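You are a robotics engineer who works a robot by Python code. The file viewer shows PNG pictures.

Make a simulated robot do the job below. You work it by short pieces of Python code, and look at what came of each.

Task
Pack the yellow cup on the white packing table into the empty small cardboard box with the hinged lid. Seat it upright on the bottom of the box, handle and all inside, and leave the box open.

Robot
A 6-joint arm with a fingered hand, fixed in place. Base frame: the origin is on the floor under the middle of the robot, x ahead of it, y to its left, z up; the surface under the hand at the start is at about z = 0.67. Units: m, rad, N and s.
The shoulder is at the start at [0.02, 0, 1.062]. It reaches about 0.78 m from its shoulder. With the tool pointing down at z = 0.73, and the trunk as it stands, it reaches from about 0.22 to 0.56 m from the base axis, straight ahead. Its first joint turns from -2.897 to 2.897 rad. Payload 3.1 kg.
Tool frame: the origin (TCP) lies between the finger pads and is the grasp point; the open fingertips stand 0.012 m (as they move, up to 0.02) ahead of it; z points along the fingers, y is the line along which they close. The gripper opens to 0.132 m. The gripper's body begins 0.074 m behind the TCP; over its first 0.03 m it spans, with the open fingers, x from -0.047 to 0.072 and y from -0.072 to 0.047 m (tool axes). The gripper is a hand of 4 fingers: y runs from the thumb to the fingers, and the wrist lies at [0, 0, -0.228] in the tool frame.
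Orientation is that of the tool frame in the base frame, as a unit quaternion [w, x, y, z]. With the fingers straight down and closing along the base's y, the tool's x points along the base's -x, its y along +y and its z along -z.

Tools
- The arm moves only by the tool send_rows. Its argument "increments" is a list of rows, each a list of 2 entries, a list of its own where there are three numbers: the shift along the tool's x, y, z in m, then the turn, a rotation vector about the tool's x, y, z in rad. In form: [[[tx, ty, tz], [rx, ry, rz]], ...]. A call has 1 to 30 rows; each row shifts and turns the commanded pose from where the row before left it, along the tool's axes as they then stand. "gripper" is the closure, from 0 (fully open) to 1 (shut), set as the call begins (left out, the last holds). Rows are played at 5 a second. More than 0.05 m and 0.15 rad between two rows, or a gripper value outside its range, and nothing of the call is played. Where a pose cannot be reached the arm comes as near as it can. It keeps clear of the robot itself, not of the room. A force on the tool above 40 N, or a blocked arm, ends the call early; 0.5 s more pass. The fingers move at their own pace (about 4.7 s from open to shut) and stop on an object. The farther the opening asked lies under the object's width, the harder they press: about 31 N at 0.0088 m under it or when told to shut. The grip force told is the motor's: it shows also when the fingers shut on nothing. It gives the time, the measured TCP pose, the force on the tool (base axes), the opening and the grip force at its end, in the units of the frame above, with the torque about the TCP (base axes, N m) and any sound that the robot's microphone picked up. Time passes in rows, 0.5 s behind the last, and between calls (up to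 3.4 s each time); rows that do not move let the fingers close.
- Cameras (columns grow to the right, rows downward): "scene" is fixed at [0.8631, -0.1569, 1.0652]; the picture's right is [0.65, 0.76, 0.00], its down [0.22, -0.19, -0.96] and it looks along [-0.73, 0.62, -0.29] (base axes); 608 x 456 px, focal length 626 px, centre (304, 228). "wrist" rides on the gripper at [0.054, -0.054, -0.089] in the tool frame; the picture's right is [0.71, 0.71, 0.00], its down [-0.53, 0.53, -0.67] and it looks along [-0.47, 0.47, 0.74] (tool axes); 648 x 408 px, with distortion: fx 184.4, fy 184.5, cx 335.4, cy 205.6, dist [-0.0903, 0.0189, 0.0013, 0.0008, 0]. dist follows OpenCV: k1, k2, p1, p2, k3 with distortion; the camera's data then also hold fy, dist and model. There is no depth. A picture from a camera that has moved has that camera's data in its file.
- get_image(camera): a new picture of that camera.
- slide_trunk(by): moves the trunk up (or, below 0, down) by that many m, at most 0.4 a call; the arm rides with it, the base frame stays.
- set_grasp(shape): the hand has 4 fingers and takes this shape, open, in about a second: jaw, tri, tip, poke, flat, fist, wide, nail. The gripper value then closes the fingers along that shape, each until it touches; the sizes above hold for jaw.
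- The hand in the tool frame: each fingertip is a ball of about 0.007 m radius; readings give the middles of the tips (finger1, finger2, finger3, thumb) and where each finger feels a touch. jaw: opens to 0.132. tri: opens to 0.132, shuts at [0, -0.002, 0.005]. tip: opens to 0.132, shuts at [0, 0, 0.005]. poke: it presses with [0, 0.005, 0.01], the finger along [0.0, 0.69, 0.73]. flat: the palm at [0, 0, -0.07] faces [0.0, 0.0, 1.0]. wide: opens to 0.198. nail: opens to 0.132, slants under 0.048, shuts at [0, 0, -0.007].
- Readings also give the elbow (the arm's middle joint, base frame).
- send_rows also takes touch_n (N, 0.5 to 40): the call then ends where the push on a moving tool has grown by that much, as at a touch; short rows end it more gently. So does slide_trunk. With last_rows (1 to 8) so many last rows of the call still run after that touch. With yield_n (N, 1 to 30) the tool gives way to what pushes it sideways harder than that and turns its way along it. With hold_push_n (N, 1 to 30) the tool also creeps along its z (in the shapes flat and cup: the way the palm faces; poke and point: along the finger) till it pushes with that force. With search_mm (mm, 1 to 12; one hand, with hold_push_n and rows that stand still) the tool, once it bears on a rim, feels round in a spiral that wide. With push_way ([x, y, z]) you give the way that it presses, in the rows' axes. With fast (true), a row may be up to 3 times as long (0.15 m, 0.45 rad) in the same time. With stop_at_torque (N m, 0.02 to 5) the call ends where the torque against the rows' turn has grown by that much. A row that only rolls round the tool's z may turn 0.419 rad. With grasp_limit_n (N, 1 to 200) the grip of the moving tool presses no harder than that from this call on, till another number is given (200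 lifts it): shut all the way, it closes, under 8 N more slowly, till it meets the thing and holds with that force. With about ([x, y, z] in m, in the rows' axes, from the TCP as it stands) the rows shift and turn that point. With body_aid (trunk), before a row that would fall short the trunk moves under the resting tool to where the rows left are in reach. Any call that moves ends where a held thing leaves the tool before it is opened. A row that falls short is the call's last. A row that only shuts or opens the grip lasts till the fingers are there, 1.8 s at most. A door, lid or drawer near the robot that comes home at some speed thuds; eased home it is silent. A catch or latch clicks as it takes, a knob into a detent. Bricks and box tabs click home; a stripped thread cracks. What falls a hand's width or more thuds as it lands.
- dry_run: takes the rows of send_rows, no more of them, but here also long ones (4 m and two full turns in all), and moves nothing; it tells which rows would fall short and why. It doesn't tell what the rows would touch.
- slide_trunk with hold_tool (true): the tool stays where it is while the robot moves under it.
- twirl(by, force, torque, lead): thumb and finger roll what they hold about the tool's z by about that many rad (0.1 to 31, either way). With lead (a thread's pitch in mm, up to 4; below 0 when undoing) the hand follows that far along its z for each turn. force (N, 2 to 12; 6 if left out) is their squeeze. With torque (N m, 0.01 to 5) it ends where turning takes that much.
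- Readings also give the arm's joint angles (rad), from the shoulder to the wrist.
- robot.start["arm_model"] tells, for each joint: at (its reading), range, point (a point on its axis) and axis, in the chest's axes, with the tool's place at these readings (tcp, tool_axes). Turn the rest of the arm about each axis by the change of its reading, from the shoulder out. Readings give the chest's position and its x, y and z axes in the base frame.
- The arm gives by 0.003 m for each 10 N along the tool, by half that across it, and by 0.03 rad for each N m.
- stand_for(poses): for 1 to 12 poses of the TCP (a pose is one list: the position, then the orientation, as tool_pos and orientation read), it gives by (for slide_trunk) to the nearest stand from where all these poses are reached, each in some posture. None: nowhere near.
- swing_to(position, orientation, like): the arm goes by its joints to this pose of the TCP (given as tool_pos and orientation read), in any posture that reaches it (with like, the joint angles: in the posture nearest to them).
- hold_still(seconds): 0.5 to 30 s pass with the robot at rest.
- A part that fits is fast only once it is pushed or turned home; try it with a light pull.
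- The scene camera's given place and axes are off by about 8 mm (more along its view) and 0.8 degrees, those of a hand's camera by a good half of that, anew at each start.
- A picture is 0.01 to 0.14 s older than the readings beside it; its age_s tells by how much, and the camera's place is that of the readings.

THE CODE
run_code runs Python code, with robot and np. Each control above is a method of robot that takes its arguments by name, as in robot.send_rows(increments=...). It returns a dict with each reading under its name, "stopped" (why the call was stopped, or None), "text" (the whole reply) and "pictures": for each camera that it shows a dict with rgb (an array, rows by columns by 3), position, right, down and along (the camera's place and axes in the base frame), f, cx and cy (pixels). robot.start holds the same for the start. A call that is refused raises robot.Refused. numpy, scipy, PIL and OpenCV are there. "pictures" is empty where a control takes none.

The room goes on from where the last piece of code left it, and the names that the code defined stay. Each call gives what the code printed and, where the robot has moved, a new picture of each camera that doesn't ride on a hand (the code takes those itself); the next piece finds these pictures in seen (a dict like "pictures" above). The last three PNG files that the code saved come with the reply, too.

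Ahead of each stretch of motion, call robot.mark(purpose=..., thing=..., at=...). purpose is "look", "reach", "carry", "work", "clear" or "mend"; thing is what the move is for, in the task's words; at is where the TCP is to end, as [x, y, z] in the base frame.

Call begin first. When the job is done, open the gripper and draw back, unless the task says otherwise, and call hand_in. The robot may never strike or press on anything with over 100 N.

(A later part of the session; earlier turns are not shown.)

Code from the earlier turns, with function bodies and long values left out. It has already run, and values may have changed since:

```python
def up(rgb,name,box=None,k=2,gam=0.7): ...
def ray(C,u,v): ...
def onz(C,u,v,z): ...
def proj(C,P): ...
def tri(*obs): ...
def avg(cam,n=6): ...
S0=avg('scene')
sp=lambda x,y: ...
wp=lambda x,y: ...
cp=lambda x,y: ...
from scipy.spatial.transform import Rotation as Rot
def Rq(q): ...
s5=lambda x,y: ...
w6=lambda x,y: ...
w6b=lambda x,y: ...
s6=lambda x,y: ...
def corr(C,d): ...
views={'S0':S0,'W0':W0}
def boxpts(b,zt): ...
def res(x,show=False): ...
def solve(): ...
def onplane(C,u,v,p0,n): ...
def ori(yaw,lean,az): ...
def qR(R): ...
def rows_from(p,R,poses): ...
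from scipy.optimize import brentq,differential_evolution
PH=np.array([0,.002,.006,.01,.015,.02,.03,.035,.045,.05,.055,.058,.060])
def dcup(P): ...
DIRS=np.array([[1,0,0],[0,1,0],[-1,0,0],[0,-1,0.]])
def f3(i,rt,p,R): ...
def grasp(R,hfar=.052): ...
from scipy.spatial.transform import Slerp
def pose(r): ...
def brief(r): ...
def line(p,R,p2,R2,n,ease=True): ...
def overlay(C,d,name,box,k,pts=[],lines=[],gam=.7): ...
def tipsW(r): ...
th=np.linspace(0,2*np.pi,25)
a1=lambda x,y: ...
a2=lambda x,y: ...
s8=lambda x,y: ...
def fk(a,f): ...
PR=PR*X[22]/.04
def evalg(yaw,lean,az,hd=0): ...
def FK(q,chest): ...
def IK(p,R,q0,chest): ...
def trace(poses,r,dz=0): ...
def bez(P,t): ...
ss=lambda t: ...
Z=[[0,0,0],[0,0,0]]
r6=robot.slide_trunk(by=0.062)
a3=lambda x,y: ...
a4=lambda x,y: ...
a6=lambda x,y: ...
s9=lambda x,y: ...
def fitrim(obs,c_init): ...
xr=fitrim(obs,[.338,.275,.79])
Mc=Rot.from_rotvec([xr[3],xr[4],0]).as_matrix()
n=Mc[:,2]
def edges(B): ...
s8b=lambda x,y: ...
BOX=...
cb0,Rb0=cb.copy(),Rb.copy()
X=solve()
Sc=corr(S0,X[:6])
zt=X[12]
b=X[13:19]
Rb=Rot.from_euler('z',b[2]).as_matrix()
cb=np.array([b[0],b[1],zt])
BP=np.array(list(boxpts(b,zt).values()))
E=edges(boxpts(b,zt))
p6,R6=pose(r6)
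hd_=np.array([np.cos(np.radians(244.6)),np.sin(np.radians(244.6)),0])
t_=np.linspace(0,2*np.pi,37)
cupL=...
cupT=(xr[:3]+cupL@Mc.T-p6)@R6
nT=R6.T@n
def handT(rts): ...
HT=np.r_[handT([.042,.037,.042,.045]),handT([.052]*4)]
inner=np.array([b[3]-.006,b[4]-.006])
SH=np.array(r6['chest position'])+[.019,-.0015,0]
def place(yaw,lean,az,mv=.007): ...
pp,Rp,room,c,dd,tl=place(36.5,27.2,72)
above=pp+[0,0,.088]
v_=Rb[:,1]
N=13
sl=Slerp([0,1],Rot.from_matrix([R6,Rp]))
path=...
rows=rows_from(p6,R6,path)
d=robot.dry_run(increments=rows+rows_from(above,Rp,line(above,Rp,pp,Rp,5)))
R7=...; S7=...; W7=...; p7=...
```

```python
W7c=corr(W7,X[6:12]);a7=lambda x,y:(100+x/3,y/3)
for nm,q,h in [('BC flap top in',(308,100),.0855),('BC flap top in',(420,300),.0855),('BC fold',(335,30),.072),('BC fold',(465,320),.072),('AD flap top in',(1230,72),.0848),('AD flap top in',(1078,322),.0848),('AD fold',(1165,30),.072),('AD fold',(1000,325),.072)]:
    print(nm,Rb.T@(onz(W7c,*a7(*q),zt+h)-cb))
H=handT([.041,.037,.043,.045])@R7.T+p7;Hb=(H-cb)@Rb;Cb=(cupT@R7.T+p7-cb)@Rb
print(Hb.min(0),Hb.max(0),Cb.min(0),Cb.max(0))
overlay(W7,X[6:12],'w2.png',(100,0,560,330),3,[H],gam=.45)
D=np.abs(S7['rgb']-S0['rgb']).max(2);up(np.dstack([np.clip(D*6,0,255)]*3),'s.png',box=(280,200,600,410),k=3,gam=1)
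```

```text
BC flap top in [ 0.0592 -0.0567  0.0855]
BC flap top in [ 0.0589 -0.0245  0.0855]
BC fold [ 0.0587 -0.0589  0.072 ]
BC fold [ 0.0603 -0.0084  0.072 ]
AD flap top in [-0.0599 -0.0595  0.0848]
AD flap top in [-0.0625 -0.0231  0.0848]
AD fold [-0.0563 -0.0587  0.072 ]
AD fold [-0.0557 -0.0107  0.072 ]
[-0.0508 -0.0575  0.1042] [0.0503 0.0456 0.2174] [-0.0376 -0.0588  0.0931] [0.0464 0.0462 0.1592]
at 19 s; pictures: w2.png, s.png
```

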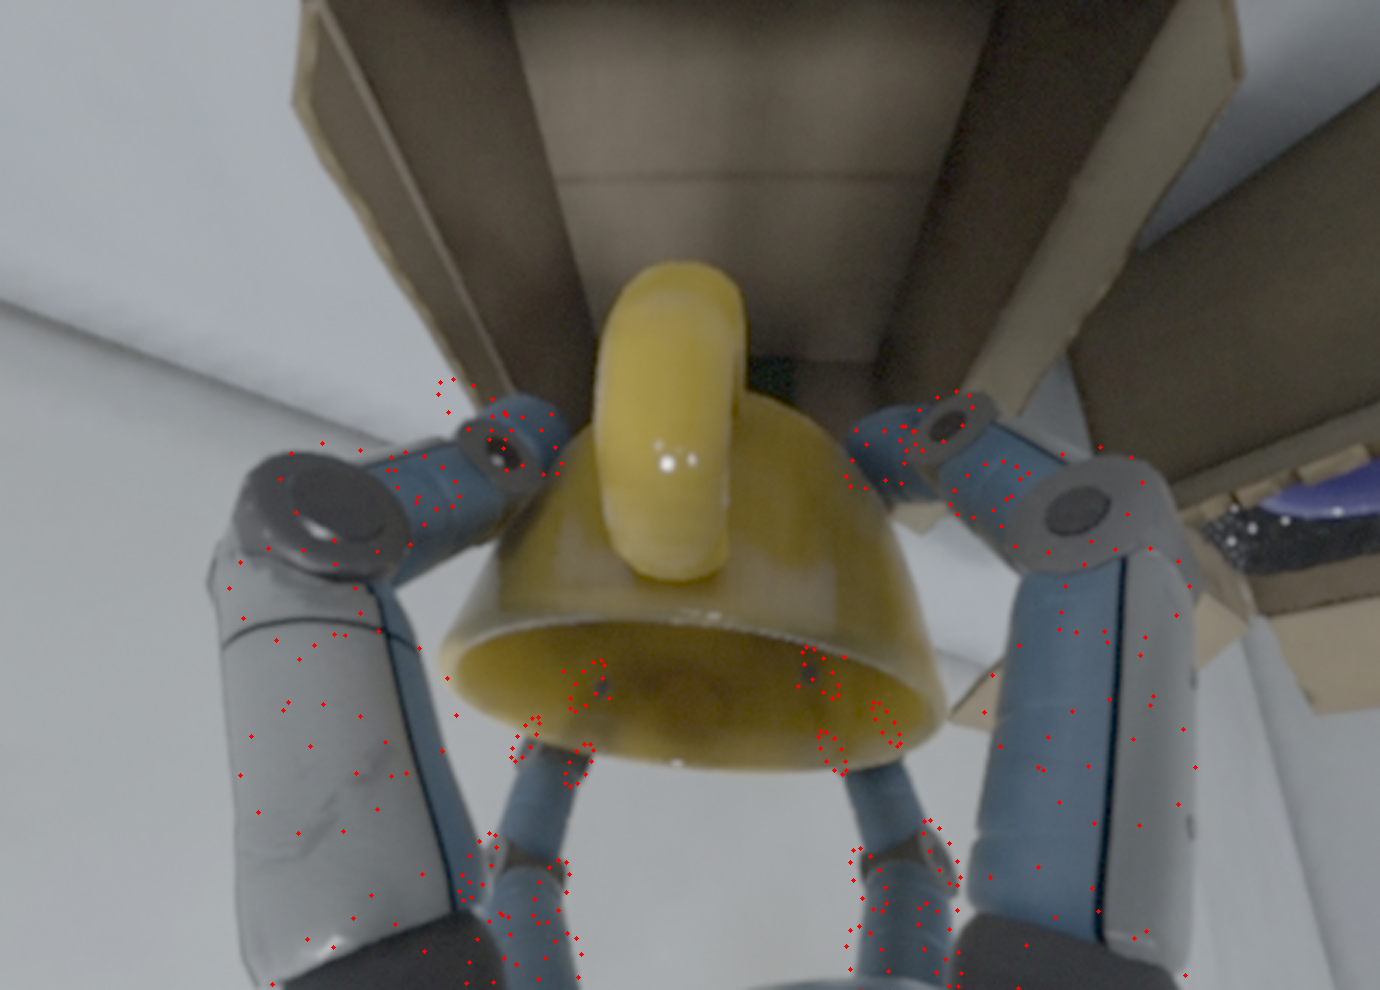

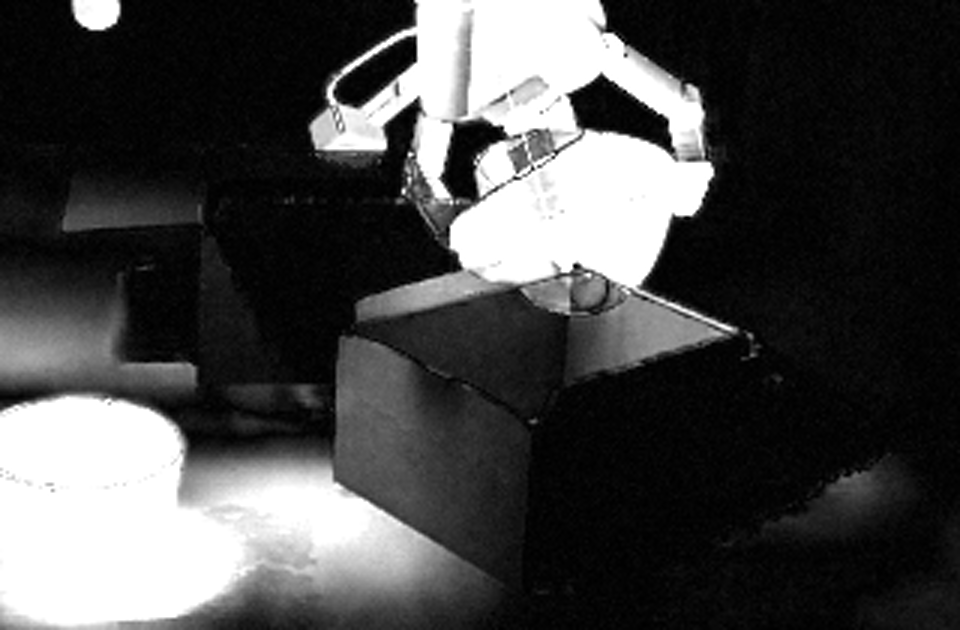

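```python
dzs=np.cumsum([.005]*16+[.003,.003,.002,.002,.0015,.0015,.001,.001])
off=Rb@[.0007,.001,0]
path=[(above+off*min(1,d/.03)-[0,0,d],Rp) for d in dzs]
r8=robot.send_rows(increments=rows_from(above,Rp,path),touch_n=2.5);brief(r8)
W8=avg('wrist',3);S8=avg('scene',3);p8,R8=pose(r8)
Cb=(cupT@R8.T+p8-cb)@Rb;print(Cb.min(0),Cb.max(0))
overlay(W8,X[6:12],'w2.png',(0,0,648,408),2,gam=.5)
overlay(S8,X[:6],'s.png',(350,200,570,405),5,[(cupT@R8.T+p8)[-52:-15]],lines=E,gam=.55)
```

```text
time_s: 24.1
tool_pos: [0.4216, 0.4939, 0.71]
orientation: [0.137, -0.304, 0.923, 0.193]
ft_force: [-0.7, -1.0, 0.2]
moment: [-0.03, -0.03, -0.02]
finger_gap: 0.0713
finger_force: 10.0
shape: jaw
fingertips: [[0.0408, -0.0001, 0.0052], [-0.0006, 0.037, 0.0055], [-0.0433, 0.0001, 0.005], [-0.0006, -0.0451, 0.0053]]
touch: [[0.0367, -0.0016, 0.0037], [0.0001, 0.0333, 0.0032], [-0.0393, -0.0006, 0.0018], [-0.0013, -0.0399, 0.0048]]
joint angles: [-0.815, 1.367, 0.0, 0.588, 0.295, 0.77, -1.56]
elbow: [0.2073, 0.2011, 0.9842]
joints allow a turn about the tool's z of: [4.538, -1.396]
trunk travel left (down, up): [-0.086, 0.3]
chest position: [0.0014, 0.0017, 0.96]
chest axes: [[1.0, 0.0, -0.0011], [0.0, 1.0, -0.0019], [0.0011, 0.0019, 1.0]]
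stopped in row 23: the force on the tool changed by as much as was asked; the commanded pose now lies on the row's line, as far along as the tool got
[-0.038  -0.0584  0.0032] [0.0461 0.0466 0.0693]
at 24 s; pictures: scene, w2.png, s.png
```

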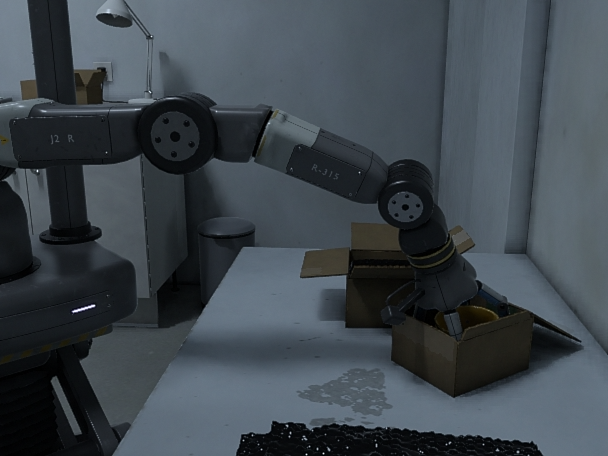

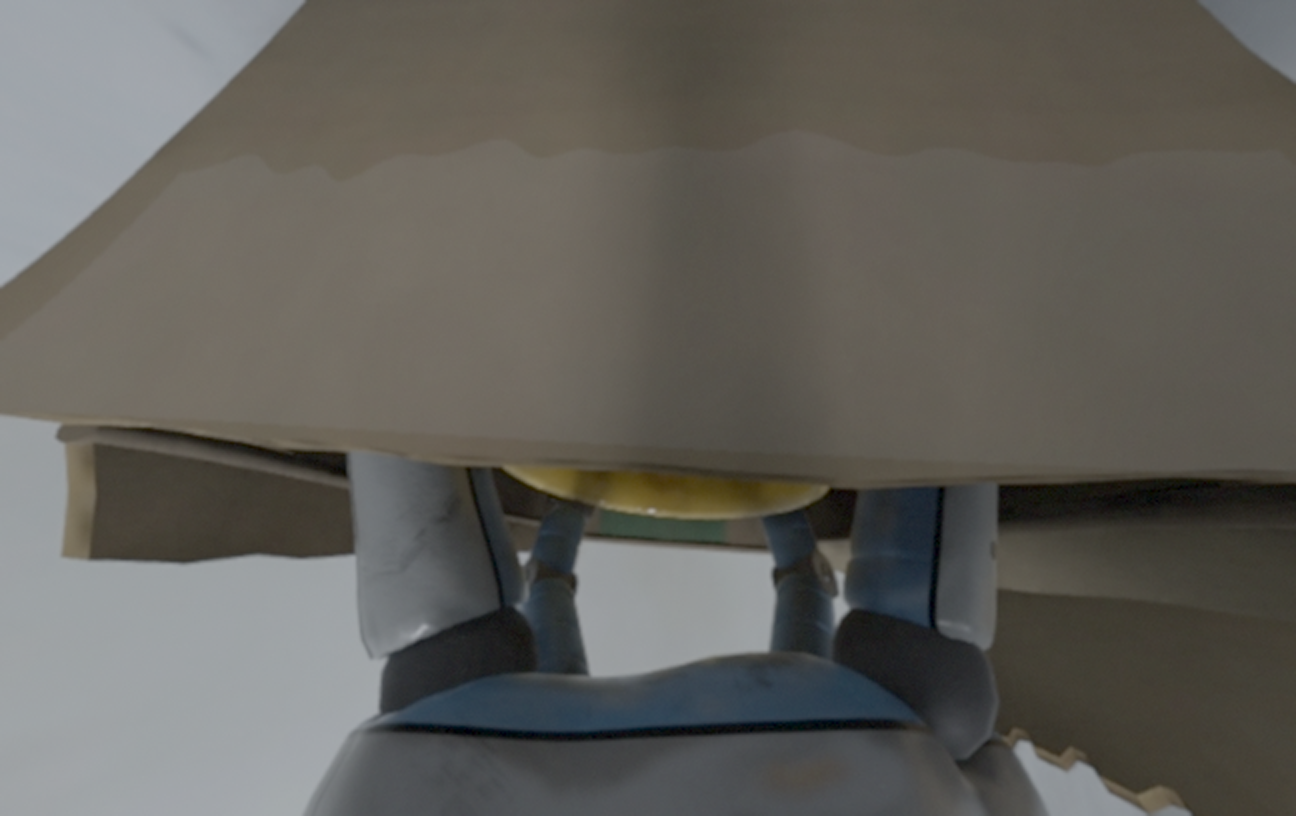

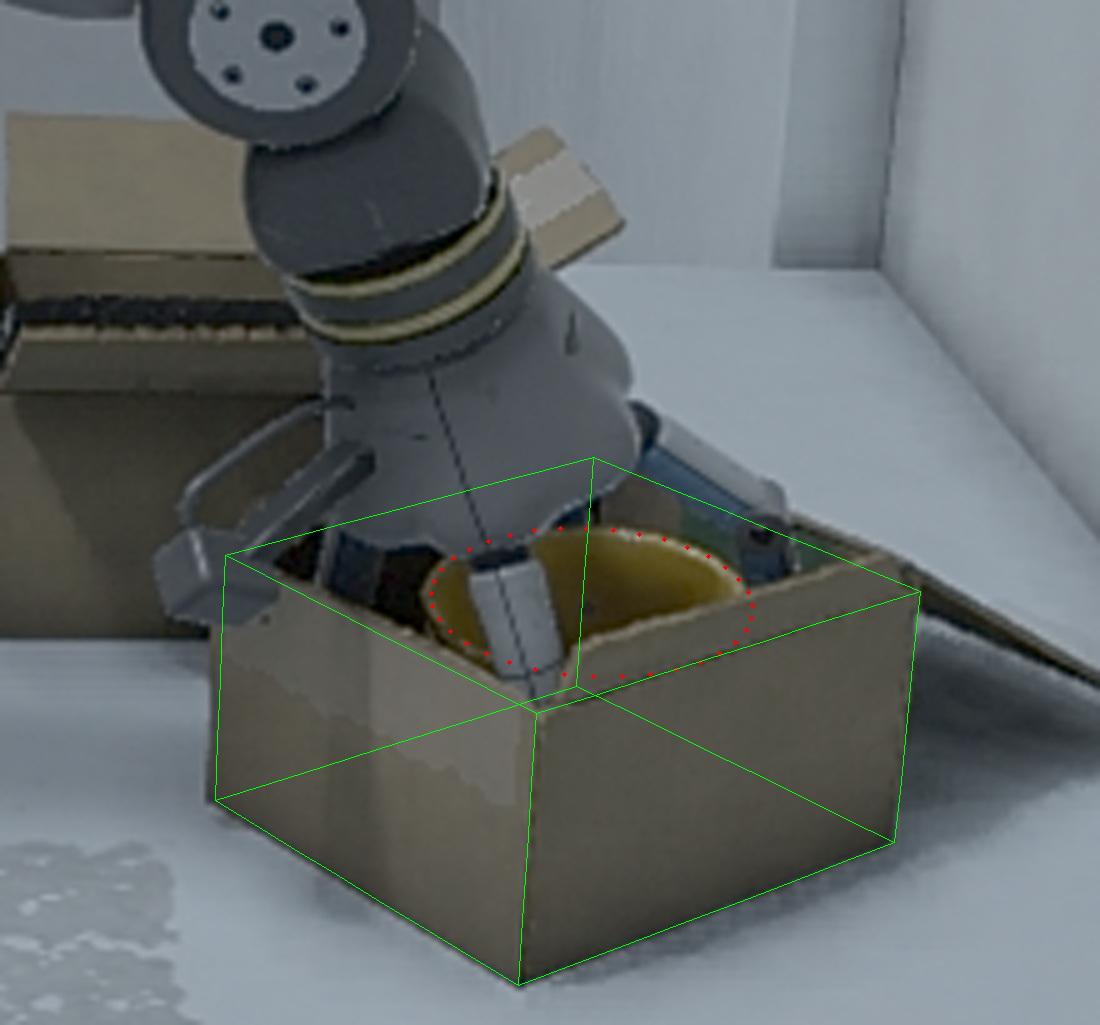

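```python
endp=cb+Rb@[0,-.06,.205]
robot.mark(purpose='clear',thing='yellow cup',at=[float(x) for x in endp])
r9=robot.send_rows(increments=[Z]*2,gripper=0.265);brief(r9)
W9=avg('wrist',3);S9=avg('scene',3);p9,R9=pose(r9)
print((tipsW(r9)-cb)@Rb)
rimE=cb+Rb@[.003,.0105,.0625]+X[22]*np.c_[np.cos(th),np.sin(th),0*th]
overlay(W9,X[6:12],'w2.png',(150,150,520,350),3,[rimE],gam=.5)
overlay(S9,X[:6],'s.png',(380,260,545,405),7,[rimE,BP],gam=.55)
```

```text
time_s: 25.9
tool_pos: [0.4203, 0.4949, 0.7091]
orientation: [0.138, -0.303, 0.923, 0.194]
ft_force: [0.8, -0.5, 0.1]
mean force: [0.35, -0.3, 0.06]
moment: [0.0, -0.01, 0.01]
finger_gap: 0.0967
finger_force: 0.1
shape: jaw
fingertips: [[0.0556, -0.0005, 0.0055], [0.0006, 0.0553, 0.0049], [-0.056, 0.0002, 0.0046], [-0.0003, -0.0544, 0.0048]]
touch: [-, [0.0049, 0.0667, -0.0191], -, -]
joint angles: [-0.817, 1.361, 0.0, 0.602, 0.298, 0.761, -1.562]
elbow: [0.2093, 0.2028, 0.9864]
joints allow a turn about the tool's z of: [4.538, -1.396]
trunk travel left (down, up): [-0.086, 0.3]
chest position: [0.0015, 0.0017, 0.96]
chest axes: [[1.0, 0.0, -0.0013], [0.0, 1.0, -0.0019], [0.0013, 0.0019, 1.0]]
[[-0.0382 -0.0218  0.014 ]
 [-0.0393  0.0477  0.0503]
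 [ 0.0394  0.0463  0.0565]
 [ 0.0392 -0.023   0.0206]]
at 26 s; pictures: scene, w2.png, s.png
```

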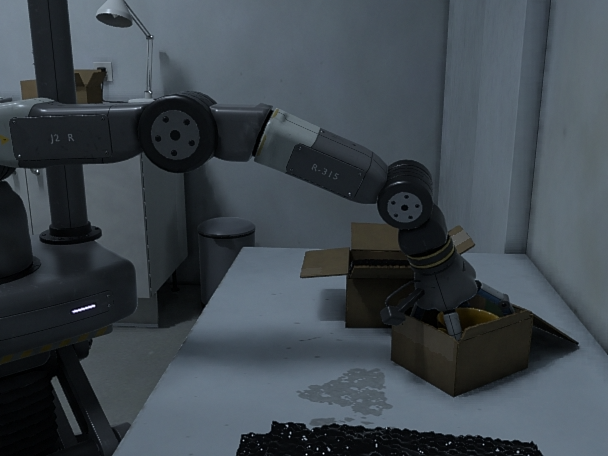

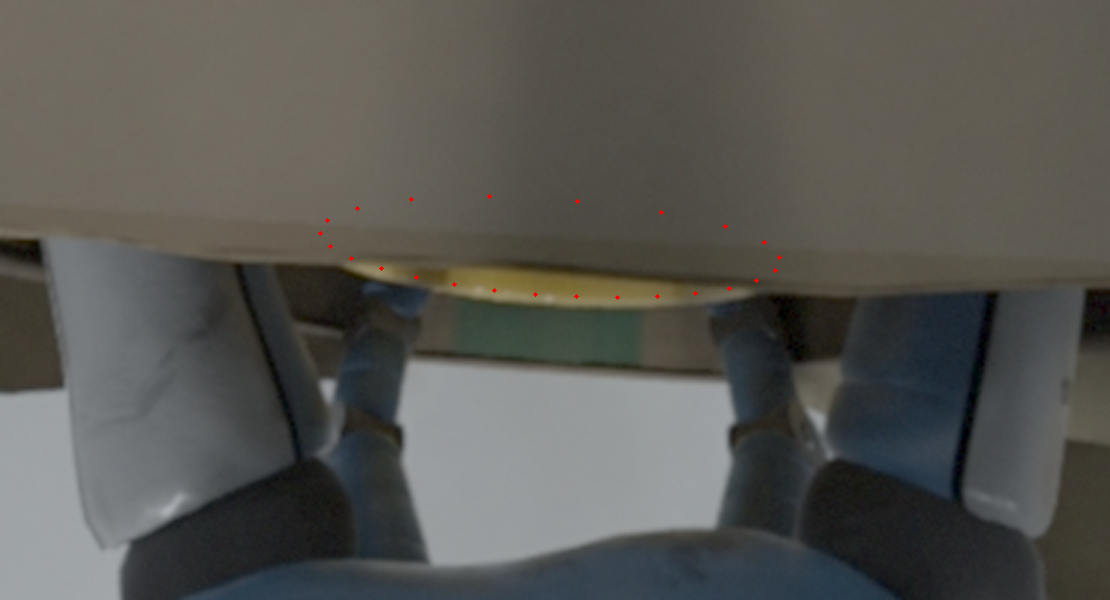

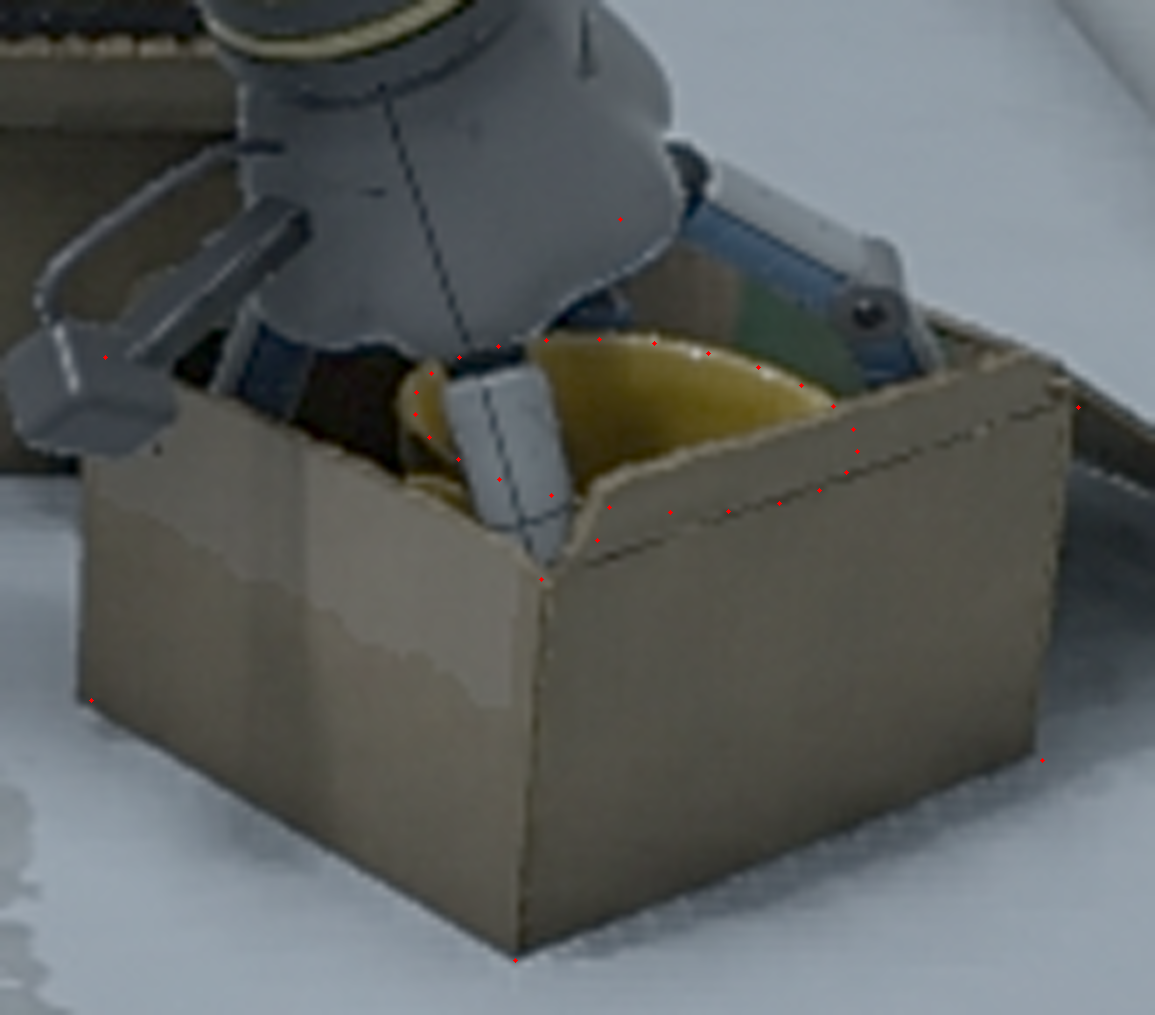

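```python
wpn=[(.0007,0,.004),(.0012,-.0005,.010),(.0014,-.0015,.018),(.0014,-.0035,.027),(.0012,-.0055,.037),(.001,-.0065,.049),(.001,-.007,.063),(.001,-.010,.080),(.001,-.016,.100),(.001,-.026,.122),(.001,-.040,.143),(.001,-.054,.158),(.001,-.064,.166)]
path=[(p9+Rb@np.array(w_),R9) for w_ in wpn]
rows=rows_from(p9,R9,path)
d=robot.dry_run(increments=rows);print(d['text'])
if d['text'].startswith('every row'):
    r10=robot.send_rows(increments=rows);brief(r10)
    W10=avg('wrist',4);S10=avg('scene',4)
    overlay(W10,X[6:12],'w2.png',(200,0,470,160),5,[rimE,BP],gam=.5)
    overlay(S10,X[:6],'s.png',(380,260,590,405),7,[rimE,BP],gam=.55)
```

```text
every row is in reach
fingertips at the last pose, as now bent (base frame): [[0.371, 0.406, 0.85], [0.379, 0.475, 0.886], [0.457, 0.463, 0.892], [0.447, 0.393, 0.856]]
time_s: 29.1
tool_pos: [0.4143, 0.4305, 0.8751]
orientation: [0.138, -0.303, 0.923, 0.194]
ft_force: [-0.5, 0.6, -0.6]
moment: [0.02, 0.0, 0.01]
finger_gap: 0.0972
finger_force: 0.0
shape: jaw
fingertips: [[0.0556, -0.0005, 0.0055], [-0.0001, 0.0559, 0.0047], [-0.056, 0.0002, 0.0046], [-0.0003, -0.0544, 0.0048]]
joint angles: [-0.74, 0.801, 0.0, 1.075, 0.312, 0.864, -1.623]
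elbow: [0.1832, 0.1489, 1.1279]
joints allow a turn about the tool's z of: [4.538, -1.396]
trunk travel left (down, up): [-0.086, 0.3]
chest position: [0.0014, 0.0016, 0.96]
chest axes: [[1.0, 0.0, -0.0011], [0.0, 1.0, -0.0017], [0.0011, 0.0017, 1.0]]
at 29 s; pictures: scene, w2.png, s.png
```

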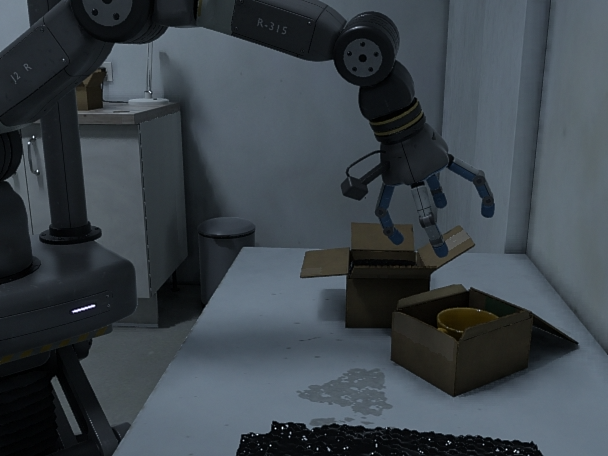

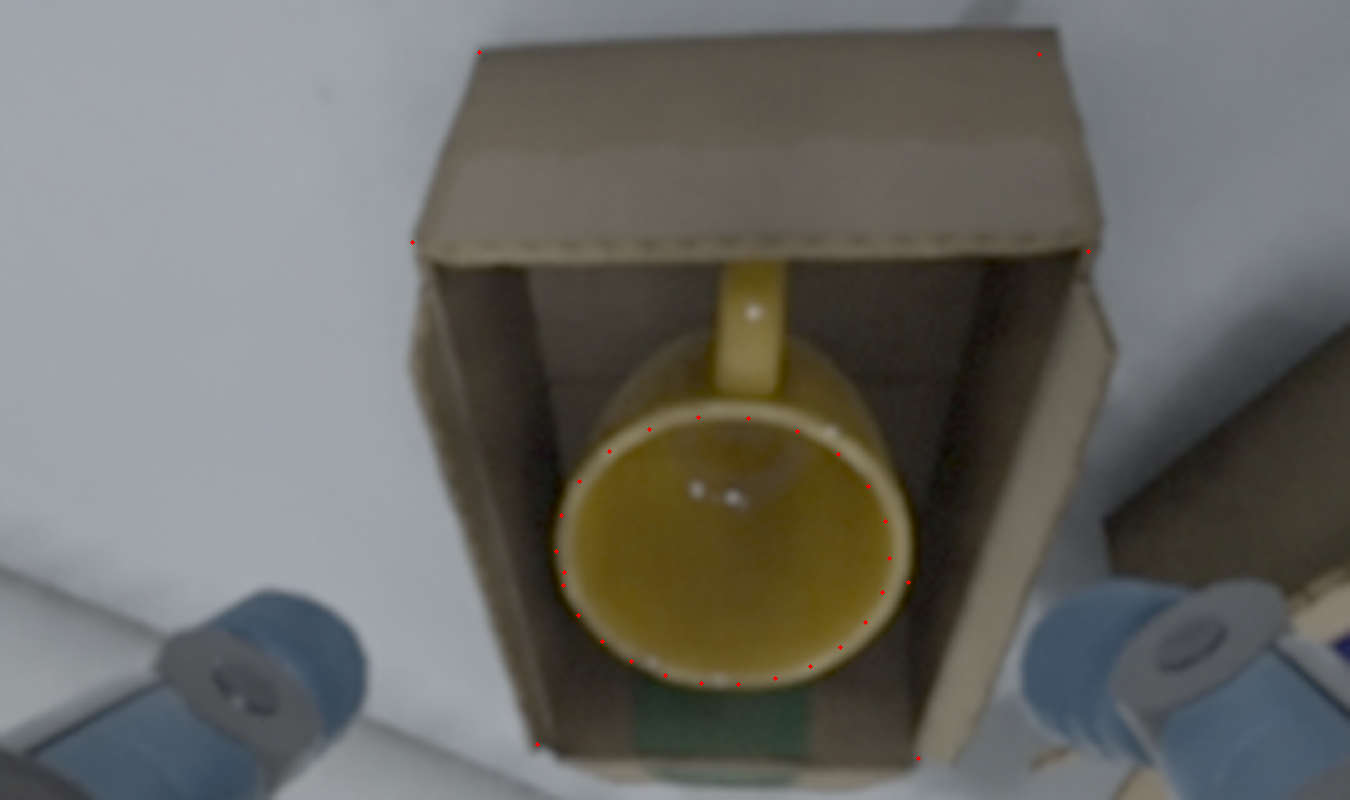

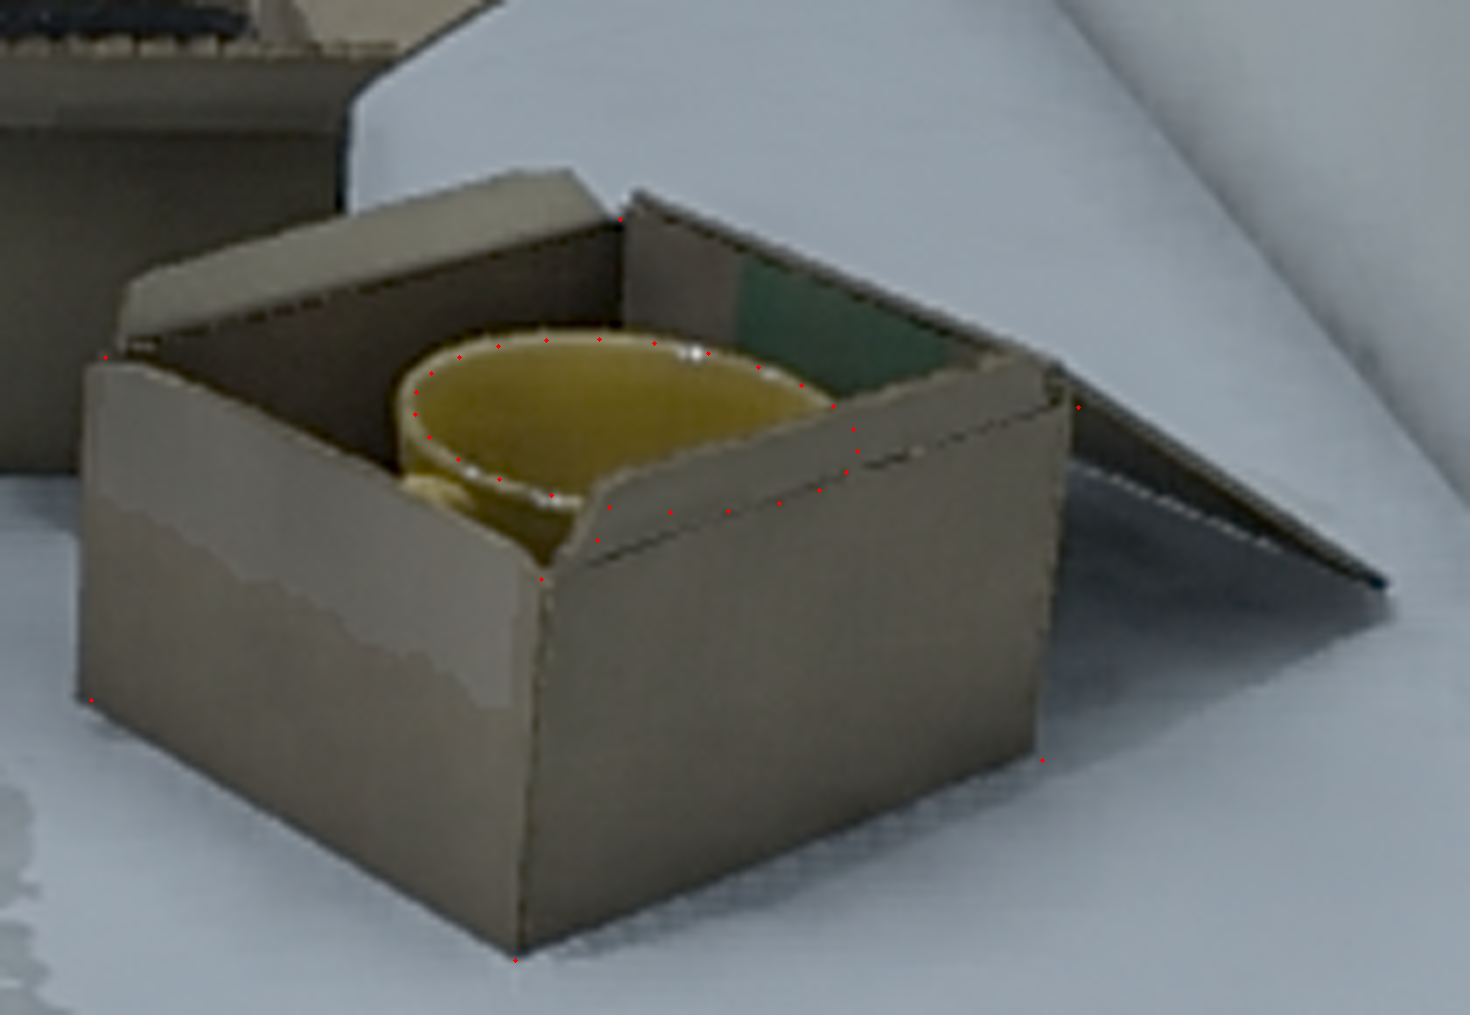

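```python
Wz=corr(W10,X[6:12])
obs=[(Sc,(380+x/7,260+y/7),.5) for x,y in [(406,410),(470,472),(548,498),(695,353),(570,334),(770,374),(460,352),(820,402)]]+[(Wz,(200+x/5,y/5),.7) for x,y in [(565,545),(902,545),(735,408),(720,680),(652,662),(832,432),(610,452),(855,640)]]
xf=fitrim(obs,cb+[0,.008,.063]);print('rim in box frame',Rb.T@(xf[:3]-cb),'tilt deg',np.degrees(np.hypot(*xf[3:])),'rim height on table was',X[21]-zt)
```

```text
[-1.4 -0.2 -0.1 -0.6  0.7  0.2 -0.2  0.6  0.1  0.5  0.3 -0.5 -0.6  1.1
 -0.  -0.1]
rim in box frame [0.0008 0.0092 0.0623] tilt deg 0.4648804370070117 rim height on table was 0.05944119361333977
at 29 s; pictures: none, as the robot has not moved
```

Request:
hand_in()

```text
Handed in.
```

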